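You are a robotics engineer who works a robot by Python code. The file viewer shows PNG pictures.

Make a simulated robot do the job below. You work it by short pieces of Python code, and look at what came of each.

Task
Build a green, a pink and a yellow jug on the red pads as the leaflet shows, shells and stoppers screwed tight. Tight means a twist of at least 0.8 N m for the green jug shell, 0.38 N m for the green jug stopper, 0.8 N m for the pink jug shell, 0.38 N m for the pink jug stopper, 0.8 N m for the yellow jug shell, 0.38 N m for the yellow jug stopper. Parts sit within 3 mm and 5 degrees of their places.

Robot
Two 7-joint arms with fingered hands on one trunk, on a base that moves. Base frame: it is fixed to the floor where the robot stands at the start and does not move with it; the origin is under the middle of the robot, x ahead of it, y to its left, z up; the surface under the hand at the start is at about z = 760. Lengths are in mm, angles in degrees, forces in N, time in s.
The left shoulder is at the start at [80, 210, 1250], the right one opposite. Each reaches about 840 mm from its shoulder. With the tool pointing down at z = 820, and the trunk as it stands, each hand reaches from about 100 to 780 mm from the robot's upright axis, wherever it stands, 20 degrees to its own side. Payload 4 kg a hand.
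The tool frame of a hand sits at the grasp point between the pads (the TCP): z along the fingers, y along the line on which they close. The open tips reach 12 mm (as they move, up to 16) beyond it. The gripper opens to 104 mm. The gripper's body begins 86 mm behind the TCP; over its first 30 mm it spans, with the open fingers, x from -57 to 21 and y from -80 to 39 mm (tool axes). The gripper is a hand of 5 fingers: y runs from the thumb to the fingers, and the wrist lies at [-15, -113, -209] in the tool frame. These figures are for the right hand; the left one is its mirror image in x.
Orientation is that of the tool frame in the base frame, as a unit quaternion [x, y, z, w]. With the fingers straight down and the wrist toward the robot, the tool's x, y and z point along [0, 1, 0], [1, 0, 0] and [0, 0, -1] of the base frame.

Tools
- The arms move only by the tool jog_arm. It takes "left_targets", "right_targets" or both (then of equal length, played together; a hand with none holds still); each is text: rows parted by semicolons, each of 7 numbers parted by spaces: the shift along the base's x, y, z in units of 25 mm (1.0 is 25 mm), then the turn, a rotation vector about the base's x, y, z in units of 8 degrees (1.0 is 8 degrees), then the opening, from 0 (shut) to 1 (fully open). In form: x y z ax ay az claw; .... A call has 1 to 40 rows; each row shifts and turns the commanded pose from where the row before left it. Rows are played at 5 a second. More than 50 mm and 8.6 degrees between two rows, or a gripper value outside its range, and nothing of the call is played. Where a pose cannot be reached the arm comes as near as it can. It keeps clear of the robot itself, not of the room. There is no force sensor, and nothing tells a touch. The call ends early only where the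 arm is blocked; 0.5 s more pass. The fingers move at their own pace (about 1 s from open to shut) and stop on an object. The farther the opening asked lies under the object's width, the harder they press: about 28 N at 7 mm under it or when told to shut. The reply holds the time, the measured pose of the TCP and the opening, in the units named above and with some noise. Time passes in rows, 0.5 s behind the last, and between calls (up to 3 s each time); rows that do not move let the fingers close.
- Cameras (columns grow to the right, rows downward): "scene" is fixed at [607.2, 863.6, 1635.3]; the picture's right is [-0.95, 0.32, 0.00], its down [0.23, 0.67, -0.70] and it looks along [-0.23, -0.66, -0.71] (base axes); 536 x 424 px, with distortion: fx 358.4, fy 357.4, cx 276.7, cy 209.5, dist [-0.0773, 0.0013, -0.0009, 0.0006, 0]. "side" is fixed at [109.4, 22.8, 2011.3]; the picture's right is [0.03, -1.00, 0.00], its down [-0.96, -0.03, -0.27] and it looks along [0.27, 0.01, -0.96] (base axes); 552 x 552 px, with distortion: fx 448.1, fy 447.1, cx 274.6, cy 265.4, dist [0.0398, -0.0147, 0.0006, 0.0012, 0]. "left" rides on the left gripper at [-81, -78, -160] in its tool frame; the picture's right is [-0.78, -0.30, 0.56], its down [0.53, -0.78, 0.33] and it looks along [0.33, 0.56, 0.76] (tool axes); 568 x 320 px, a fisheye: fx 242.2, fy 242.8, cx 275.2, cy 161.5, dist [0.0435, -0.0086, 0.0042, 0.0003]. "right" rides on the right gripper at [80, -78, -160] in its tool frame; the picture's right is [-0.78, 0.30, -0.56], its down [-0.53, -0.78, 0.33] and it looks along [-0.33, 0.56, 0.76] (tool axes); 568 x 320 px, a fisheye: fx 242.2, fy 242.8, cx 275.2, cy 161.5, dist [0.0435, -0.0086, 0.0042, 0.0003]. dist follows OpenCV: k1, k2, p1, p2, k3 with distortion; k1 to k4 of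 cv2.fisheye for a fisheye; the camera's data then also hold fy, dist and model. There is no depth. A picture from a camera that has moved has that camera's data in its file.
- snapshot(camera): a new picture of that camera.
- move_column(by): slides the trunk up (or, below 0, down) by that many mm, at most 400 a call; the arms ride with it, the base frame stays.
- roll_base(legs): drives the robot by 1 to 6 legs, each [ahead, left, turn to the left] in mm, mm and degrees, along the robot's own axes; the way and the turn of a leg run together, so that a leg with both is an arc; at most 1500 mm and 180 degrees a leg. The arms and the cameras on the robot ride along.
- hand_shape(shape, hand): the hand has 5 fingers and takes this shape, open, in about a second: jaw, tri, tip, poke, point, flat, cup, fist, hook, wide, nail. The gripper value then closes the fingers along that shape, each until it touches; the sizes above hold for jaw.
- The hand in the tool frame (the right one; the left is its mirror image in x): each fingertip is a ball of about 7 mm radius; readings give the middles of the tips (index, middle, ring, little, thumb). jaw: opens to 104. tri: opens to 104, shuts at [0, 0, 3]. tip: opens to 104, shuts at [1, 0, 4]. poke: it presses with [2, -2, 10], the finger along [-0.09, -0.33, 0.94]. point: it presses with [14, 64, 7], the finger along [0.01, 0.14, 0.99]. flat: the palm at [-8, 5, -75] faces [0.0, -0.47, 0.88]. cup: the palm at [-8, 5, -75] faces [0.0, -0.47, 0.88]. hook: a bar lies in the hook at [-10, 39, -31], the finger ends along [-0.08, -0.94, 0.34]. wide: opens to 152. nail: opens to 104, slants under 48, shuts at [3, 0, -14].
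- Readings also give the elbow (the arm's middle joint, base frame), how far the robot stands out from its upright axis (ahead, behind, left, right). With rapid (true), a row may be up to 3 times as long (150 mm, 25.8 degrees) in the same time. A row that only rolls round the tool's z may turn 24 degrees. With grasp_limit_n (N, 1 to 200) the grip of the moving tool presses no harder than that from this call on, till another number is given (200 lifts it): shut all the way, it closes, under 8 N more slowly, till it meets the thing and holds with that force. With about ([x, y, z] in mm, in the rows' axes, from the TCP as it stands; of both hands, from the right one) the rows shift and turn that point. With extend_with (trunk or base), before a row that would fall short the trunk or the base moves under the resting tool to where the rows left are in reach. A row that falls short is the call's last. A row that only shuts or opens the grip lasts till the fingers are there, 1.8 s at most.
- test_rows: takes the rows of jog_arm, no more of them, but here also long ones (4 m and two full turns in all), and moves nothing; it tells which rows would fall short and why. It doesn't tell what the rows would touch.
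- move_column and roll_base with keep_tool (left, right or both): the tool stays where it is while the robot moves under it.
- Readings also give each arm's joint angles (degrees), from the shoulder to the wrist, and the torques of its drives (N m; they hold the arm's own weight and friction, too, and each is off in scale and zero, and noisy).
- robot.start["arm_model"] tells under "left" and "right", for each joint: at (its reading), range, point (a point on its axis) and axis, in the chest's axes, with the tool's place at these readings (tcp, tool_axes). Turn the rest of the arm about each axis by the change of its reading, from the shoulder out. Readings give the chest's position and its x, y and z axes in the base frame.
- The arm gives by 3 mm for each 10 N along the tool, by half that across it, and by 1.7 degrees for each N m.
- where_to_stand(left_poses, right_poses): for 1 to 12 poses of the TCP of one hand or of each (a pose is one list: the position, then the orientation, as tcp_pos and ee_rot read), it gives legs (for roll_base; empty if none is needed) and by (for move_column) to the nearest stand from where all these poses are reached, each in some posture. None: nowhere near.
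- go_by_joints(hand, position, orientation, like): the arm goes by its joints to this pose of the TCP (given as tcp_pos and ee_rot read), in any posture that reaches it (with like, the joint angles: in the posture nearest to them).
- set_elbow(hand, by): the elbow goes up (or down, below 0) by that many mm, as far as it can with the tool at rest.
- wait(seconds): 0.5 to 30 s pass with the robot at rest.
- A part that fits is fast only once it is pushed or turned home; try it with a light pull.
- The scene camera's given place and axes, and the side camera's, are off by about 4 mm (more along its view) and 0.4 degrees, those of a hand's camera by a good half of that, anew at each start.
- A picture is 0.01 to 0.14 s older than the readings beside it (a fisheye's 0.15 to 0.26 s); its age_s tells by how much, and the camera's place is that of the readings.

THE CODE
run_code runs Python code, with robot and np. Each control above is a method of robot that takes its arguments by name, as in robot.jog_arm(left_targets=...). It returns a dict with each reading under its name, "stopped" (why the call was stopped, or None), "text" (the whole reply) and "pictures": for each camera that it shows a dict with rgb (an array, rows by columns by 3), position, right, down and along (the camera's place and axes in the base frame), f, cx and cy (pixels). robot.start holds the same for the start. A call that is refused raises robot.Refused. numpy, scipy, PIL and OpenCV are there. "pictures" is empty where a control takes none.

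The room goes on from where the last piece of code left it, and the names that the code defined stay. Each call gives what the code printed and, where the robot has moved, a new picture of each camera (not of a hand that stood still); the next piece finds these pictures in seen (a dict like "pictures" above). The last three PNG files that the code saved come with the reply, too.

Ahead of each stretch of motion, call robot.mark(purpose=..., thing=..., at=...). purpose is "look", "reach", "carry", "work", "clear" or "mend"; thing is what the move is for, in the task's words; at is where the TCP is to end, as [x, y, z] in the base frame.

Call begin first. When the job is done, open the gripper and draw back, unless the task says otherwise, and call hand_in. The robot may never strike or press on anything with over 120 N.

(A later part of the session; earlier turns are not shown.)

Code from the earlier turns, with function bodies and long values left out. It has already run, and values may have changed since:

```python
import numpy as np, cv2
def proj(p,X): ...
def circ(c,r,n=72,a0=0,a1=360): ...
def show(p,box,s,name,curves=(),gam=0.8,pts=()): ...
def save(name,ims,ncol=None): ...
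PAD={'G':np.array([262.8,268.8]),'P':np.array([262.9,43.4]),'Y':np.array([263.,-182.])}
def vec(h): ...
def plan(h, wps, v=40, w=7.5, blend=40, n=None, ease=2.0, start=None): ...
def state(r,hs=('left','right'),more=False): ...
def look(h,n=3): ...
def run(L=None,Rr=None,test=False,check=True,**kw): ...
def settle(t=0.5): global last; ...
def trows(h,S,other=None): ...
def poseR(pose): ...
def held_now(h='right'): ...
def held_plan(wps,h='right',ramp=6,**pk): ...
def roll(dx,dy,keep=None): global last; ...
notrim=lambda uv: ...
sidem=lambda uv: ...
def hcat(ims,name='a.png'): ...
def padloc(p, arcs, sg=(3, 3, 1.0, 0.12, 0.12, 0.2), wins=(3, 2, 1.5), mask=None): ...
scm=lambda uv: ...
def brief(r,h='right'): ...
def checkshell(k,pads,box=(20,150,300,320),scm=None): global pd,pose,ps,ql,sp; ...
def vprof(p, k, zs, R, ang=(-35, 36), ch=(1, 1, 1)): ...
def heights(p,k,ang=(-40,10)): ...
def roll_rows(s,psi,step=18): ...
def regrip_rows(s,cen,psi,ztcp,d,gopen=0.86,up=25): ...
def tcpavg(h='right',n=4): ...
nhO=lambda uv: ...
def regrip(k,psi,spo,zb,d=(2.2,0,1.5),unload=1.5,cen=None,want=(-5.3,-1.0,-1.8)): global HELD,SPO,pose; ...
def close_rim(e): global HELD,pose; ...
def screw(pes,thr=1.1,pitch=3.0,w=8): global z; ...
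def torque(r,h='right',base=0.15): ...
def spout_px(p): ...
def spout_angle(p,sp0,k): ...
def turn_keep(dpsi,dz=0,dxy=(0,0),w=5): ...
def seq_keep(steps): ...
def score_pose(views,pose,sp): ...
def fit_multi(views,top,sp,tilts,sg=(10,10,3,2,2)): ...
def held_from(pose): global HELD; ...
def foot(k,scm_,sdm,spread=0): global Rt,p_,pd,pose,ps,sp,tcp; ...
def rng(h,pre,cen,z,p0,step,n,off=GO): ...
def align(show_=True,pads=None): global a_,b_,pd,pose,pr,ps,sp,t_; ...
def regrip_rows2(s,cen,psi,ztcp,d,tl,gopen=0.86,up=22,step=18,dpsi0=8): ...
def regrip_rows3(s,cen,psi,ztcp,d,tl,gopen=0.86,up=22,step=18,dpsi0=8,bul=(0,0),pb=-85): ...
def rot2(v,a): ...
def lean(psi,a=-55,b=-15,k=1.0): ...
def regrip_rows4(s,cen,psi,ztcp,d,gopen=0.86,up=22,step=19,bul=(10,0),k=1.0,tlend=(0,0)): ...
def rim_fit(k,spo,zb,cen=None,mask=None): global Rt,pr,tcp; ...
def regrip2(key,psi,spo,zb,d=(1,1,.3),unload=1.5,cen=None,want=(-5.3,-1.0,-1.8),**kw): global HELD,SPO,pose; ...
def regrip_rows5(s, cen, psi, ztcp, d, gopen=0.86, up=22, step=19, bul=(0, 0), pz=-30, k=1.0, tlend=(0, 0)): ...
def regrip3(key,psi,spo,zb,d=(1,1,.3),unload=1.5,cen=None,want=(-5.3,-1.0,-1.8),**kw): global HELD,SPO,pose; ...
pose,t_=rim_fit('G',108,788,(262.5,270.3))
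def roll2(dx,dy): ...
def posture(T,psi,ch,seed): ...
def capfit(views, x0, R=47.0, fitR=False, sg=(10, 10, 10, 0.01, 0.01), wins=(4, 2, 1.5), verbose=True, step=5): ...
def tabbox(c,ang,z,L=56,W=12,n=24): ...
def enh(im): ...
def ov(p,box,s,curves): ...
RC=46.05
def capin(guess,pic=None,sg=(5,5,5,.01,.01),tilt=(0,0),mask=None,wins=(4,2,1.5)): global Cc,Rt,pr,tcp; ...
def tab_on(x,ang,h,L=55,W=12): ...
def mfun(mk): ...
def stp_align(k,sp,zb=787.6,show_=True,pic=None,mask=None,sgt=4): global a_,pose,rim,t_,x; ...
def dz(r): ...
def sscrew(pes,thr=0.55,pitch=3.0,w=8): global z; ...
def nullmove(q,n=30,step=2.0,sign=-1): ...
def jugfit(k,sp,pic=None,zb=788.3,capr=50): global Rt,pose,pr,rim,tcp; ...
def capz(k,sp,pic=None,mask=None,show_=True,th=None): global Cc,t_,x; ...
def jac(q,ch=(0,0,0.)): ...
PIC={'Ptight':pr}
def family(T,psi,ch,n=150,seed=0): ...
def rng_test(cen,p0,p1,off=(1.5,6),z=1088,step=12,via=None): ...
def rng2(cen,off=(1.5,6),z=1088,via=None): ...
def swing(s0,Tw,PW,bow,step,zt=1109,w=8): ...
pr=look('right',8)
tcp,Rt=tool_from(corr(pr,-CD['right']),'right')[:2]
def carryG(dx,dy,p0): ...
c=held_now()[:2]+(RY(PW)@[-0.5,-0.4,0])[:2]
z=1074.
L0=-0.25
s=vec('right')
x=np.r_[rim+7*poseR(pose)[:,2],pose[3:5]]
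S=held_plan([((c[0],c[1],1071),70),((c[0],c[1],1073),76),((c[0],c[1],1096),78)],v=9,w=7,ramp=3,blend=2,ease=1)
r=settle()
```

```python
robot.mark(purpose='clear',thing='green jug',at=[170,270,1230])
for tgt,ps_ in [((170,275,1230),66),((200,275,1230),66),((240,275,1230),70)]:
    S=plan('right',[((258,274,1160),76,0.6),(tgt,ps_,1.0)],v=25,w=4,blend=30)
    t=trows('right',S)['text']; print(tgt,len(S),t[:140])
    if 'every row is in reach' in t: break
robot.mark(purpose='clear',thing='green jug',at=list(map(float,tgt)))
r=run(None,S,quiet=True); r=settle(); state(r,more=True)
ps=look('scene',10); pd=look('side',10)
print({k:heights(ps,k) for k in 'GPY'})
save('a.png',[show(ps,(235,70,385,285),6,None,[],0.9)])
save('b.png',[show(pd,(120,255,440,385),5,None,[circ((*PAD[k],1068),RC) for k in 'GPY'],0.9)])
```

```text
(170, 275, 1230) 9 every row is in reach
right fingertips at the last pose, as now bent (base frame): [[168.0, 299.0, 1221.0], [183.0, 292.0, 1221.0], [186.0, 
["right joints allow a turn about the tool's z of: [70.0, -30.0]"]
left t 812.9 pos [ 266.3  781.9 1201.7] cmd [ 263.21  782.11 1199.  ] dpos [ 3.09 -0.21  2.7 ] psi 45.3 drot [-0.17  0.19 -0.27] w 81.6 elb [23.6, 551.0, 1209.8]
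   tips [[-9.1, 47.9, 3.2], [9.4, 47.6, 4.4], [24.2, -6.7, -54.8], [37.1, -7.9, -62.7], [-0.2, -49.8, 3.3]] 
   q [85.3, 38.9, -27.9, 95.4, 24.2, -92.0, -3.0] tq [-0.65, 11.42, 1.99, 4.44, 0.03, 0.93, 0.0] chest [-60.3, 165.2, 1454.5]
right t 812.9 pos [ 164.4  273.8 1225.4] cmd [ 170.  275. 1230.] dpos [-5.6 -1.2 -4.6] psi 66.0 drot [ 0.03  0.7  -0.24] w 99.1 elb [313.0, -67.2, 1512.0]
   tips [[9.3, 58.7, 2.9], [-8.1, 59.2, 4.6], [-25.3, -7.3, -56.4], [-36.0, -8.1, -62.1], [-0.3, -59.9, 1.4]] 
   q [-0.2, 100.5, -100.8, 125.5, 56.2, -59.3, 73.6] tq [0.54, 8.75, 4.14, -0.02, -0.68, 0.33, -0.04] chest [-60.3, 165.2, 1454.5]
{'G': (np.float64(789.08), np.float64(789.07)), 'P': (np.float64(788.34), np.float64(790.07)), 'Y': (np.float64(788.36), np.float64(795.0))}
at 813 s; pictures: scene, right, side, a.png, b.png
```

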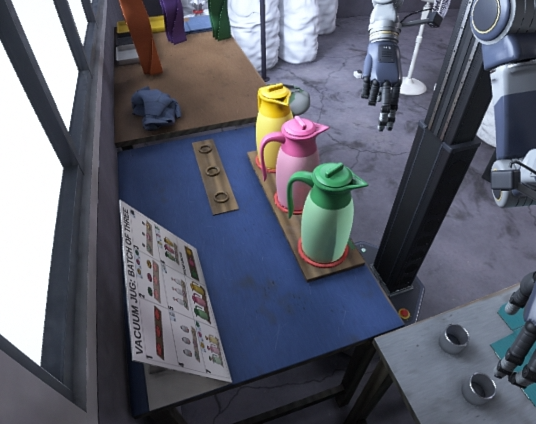

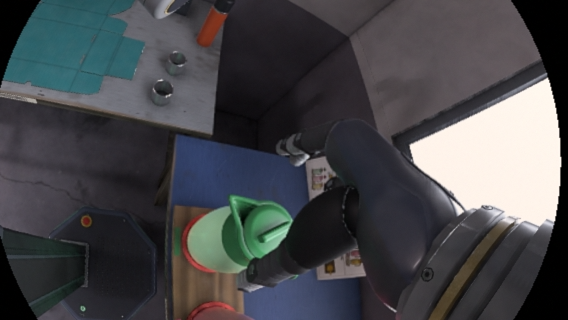

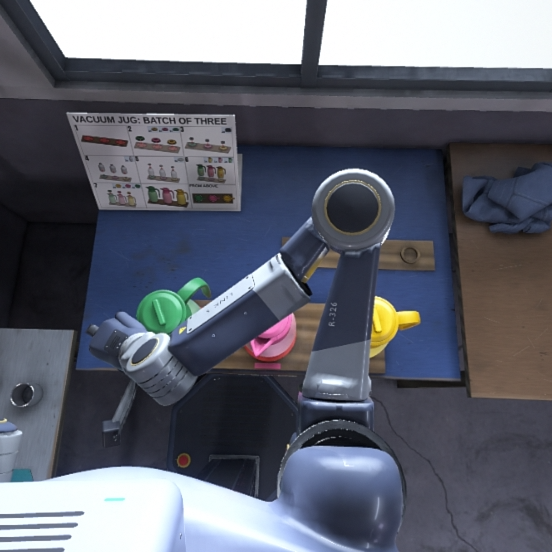

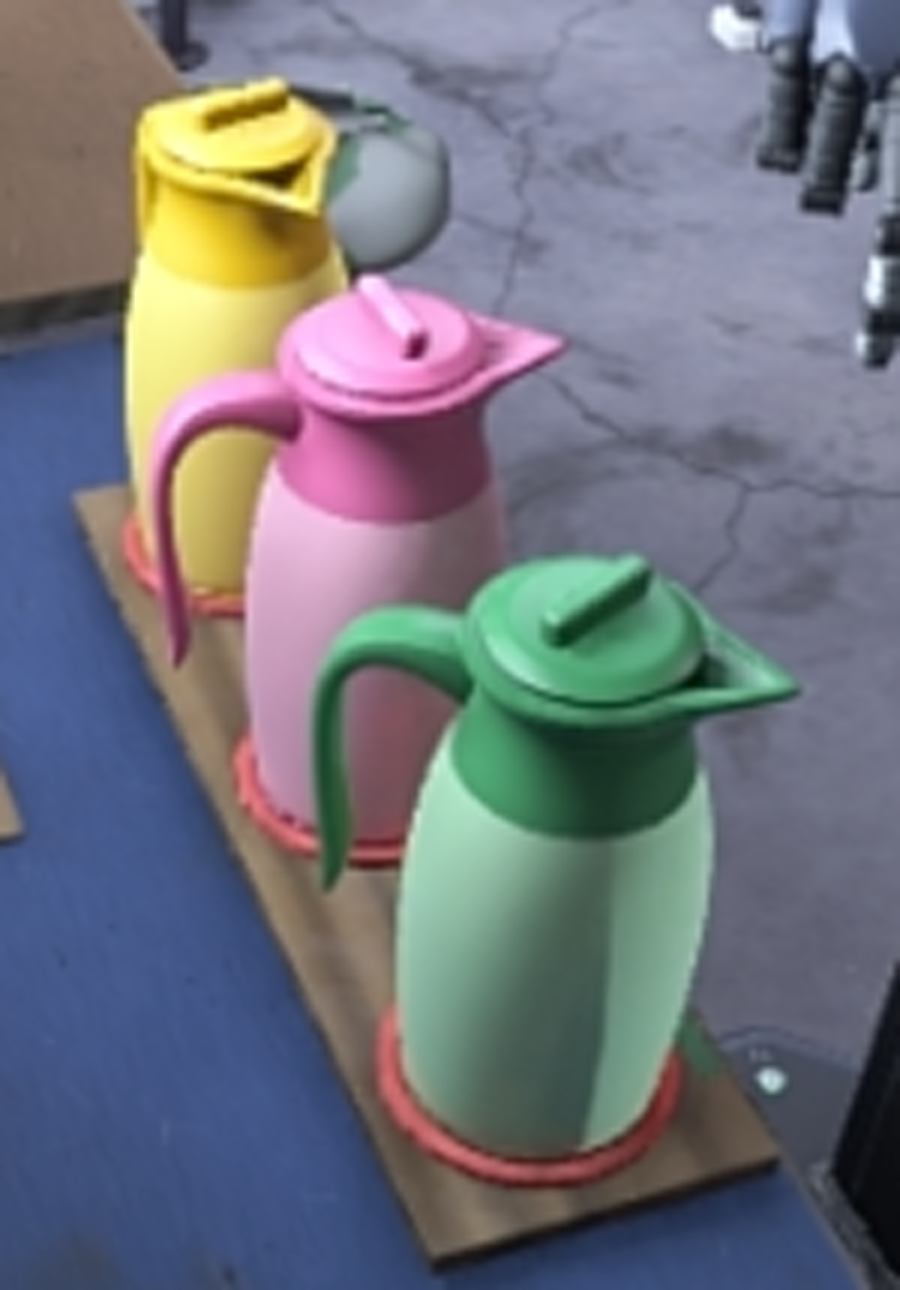

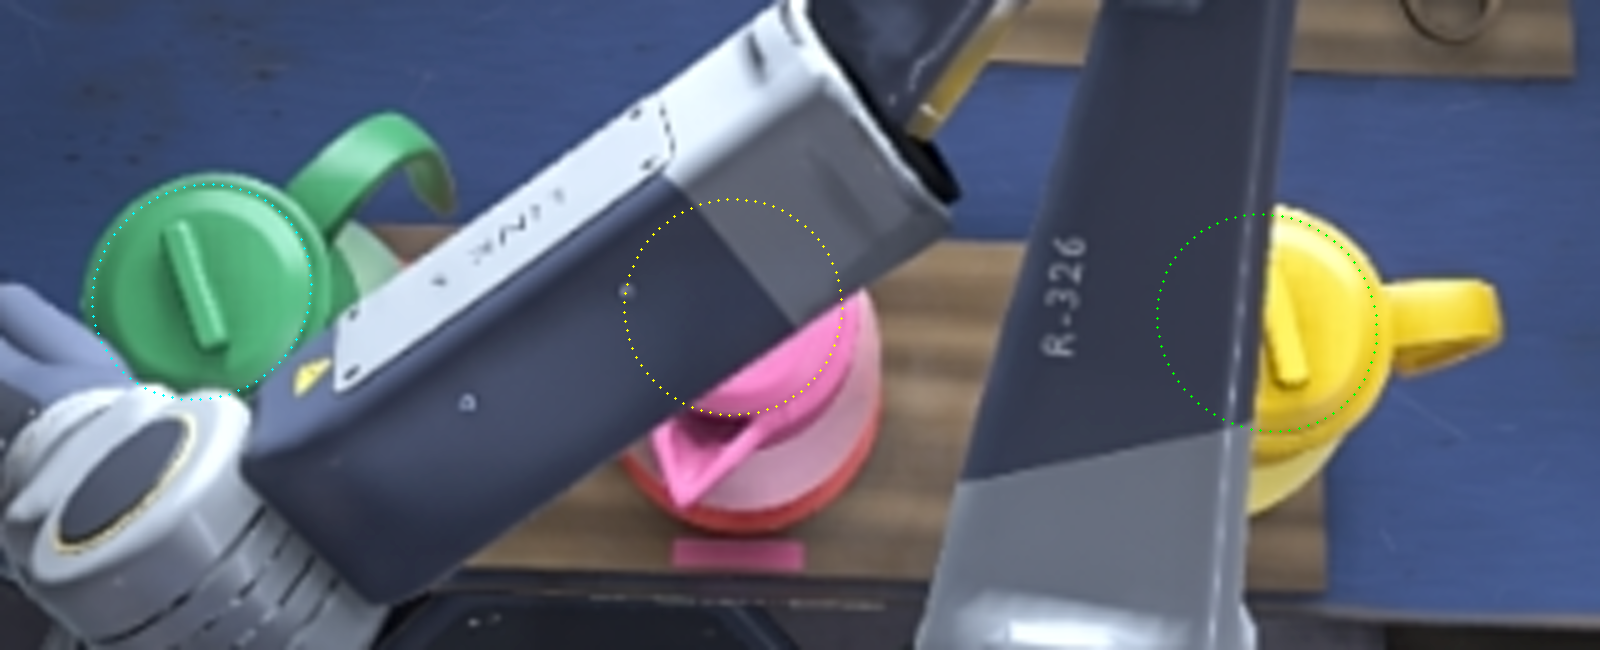

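```python
ims=[]
for k,th in (('G',24),('P',90),('Y',10)):
    u,v=proj(ps,np.array([[*PAD[k],1068.]]))[0]; box=(int(u-28),int(v-24),int(u+28),int(v+24))
    ims.append(show(ps,box,10,None,[circ((*PAD[k],1068.),RC)[::3],tabbox(PAD[k],th,1085.5,55)[::2]],0.9))
hcat(ims)
for k,n,sp in (('P','Pdone',170),('Y','Ydone',97),('G','Gdone',143)):
    capz(k,sp,pic=PIC[n],show_=False); print(k,'jug',pose.round(1),'off pad centre',(pose[:2]-PAD[k]).round(1))
```

```text
shell [262.52  44.44 787.99   0.09  -0.  ] sd [0.   0.24 0.64 0.07 0.05] n [81] med 0.45
score 0.90 cap above rim 9.25 (0.37) in tool [ -3.6 -12.1  51.5] tcp-cmd [ 105.1 -233.3 -108. ]
P jug [262.5  44.4 788.    0.1  -0. ] off pad centre [0.4 0.5]
shell [ 262.53 -181.16  788.76   -0.07    0.08] sd [0.2  0.24 0.64 0.09 0.06] n [89] med 0.32
score 0.93 cap above rim 8.25 (0.17) in tool [-6.6 -1.4 33.4] tcp-cmd [  86.8 -453.4 -126.2]
Y jug [ 262.5 -181.2  788.8   -0.1    0.1] off pad centre [0.3 0.1]
shell [260.96 270.15 788.93   0.18   0.33] sd [0.22 0.27 0.63 0.09 0.09] n [89] med 0.39
score 0.87 cap above rim 7.50 (0.27) in tool [-8.2 -1.6 39.7] tcp-cmd [  85.3   -2.2 -120.5]
G jug [261.  270.1 788.9   0.2   0.3] off pad centre [-1.3  0.9]
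at 813 s; pictures: a.png
```

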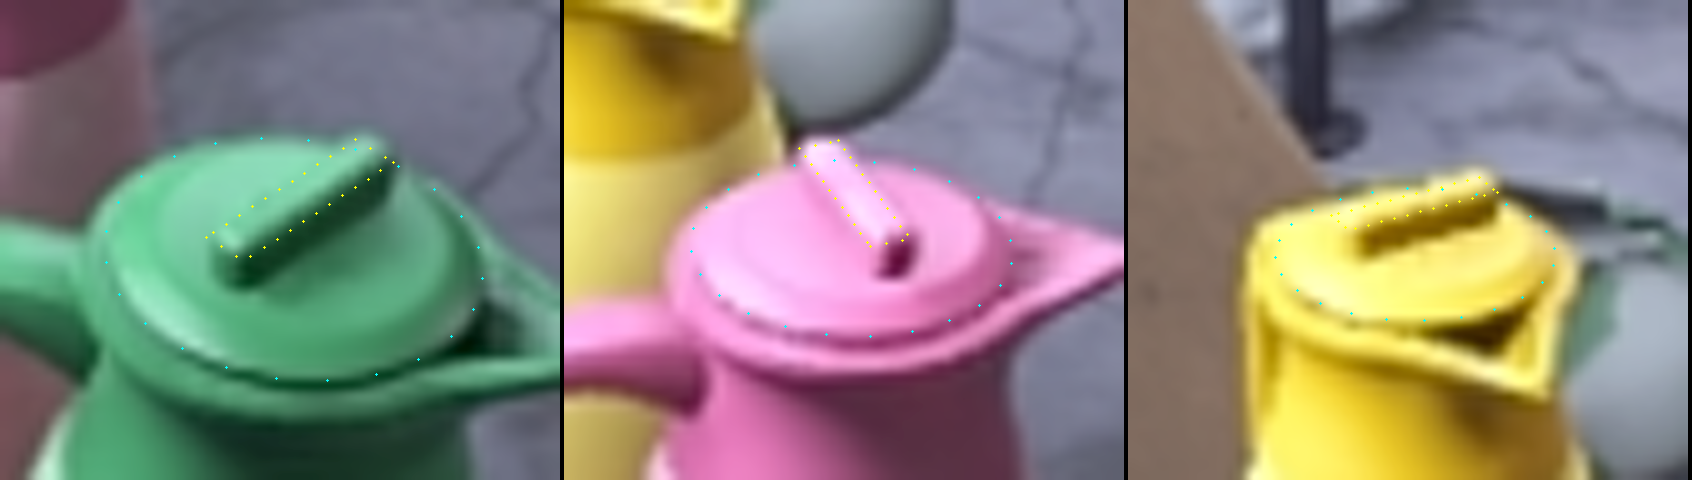

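Request:
hand_in()

```text
Handed in.
```

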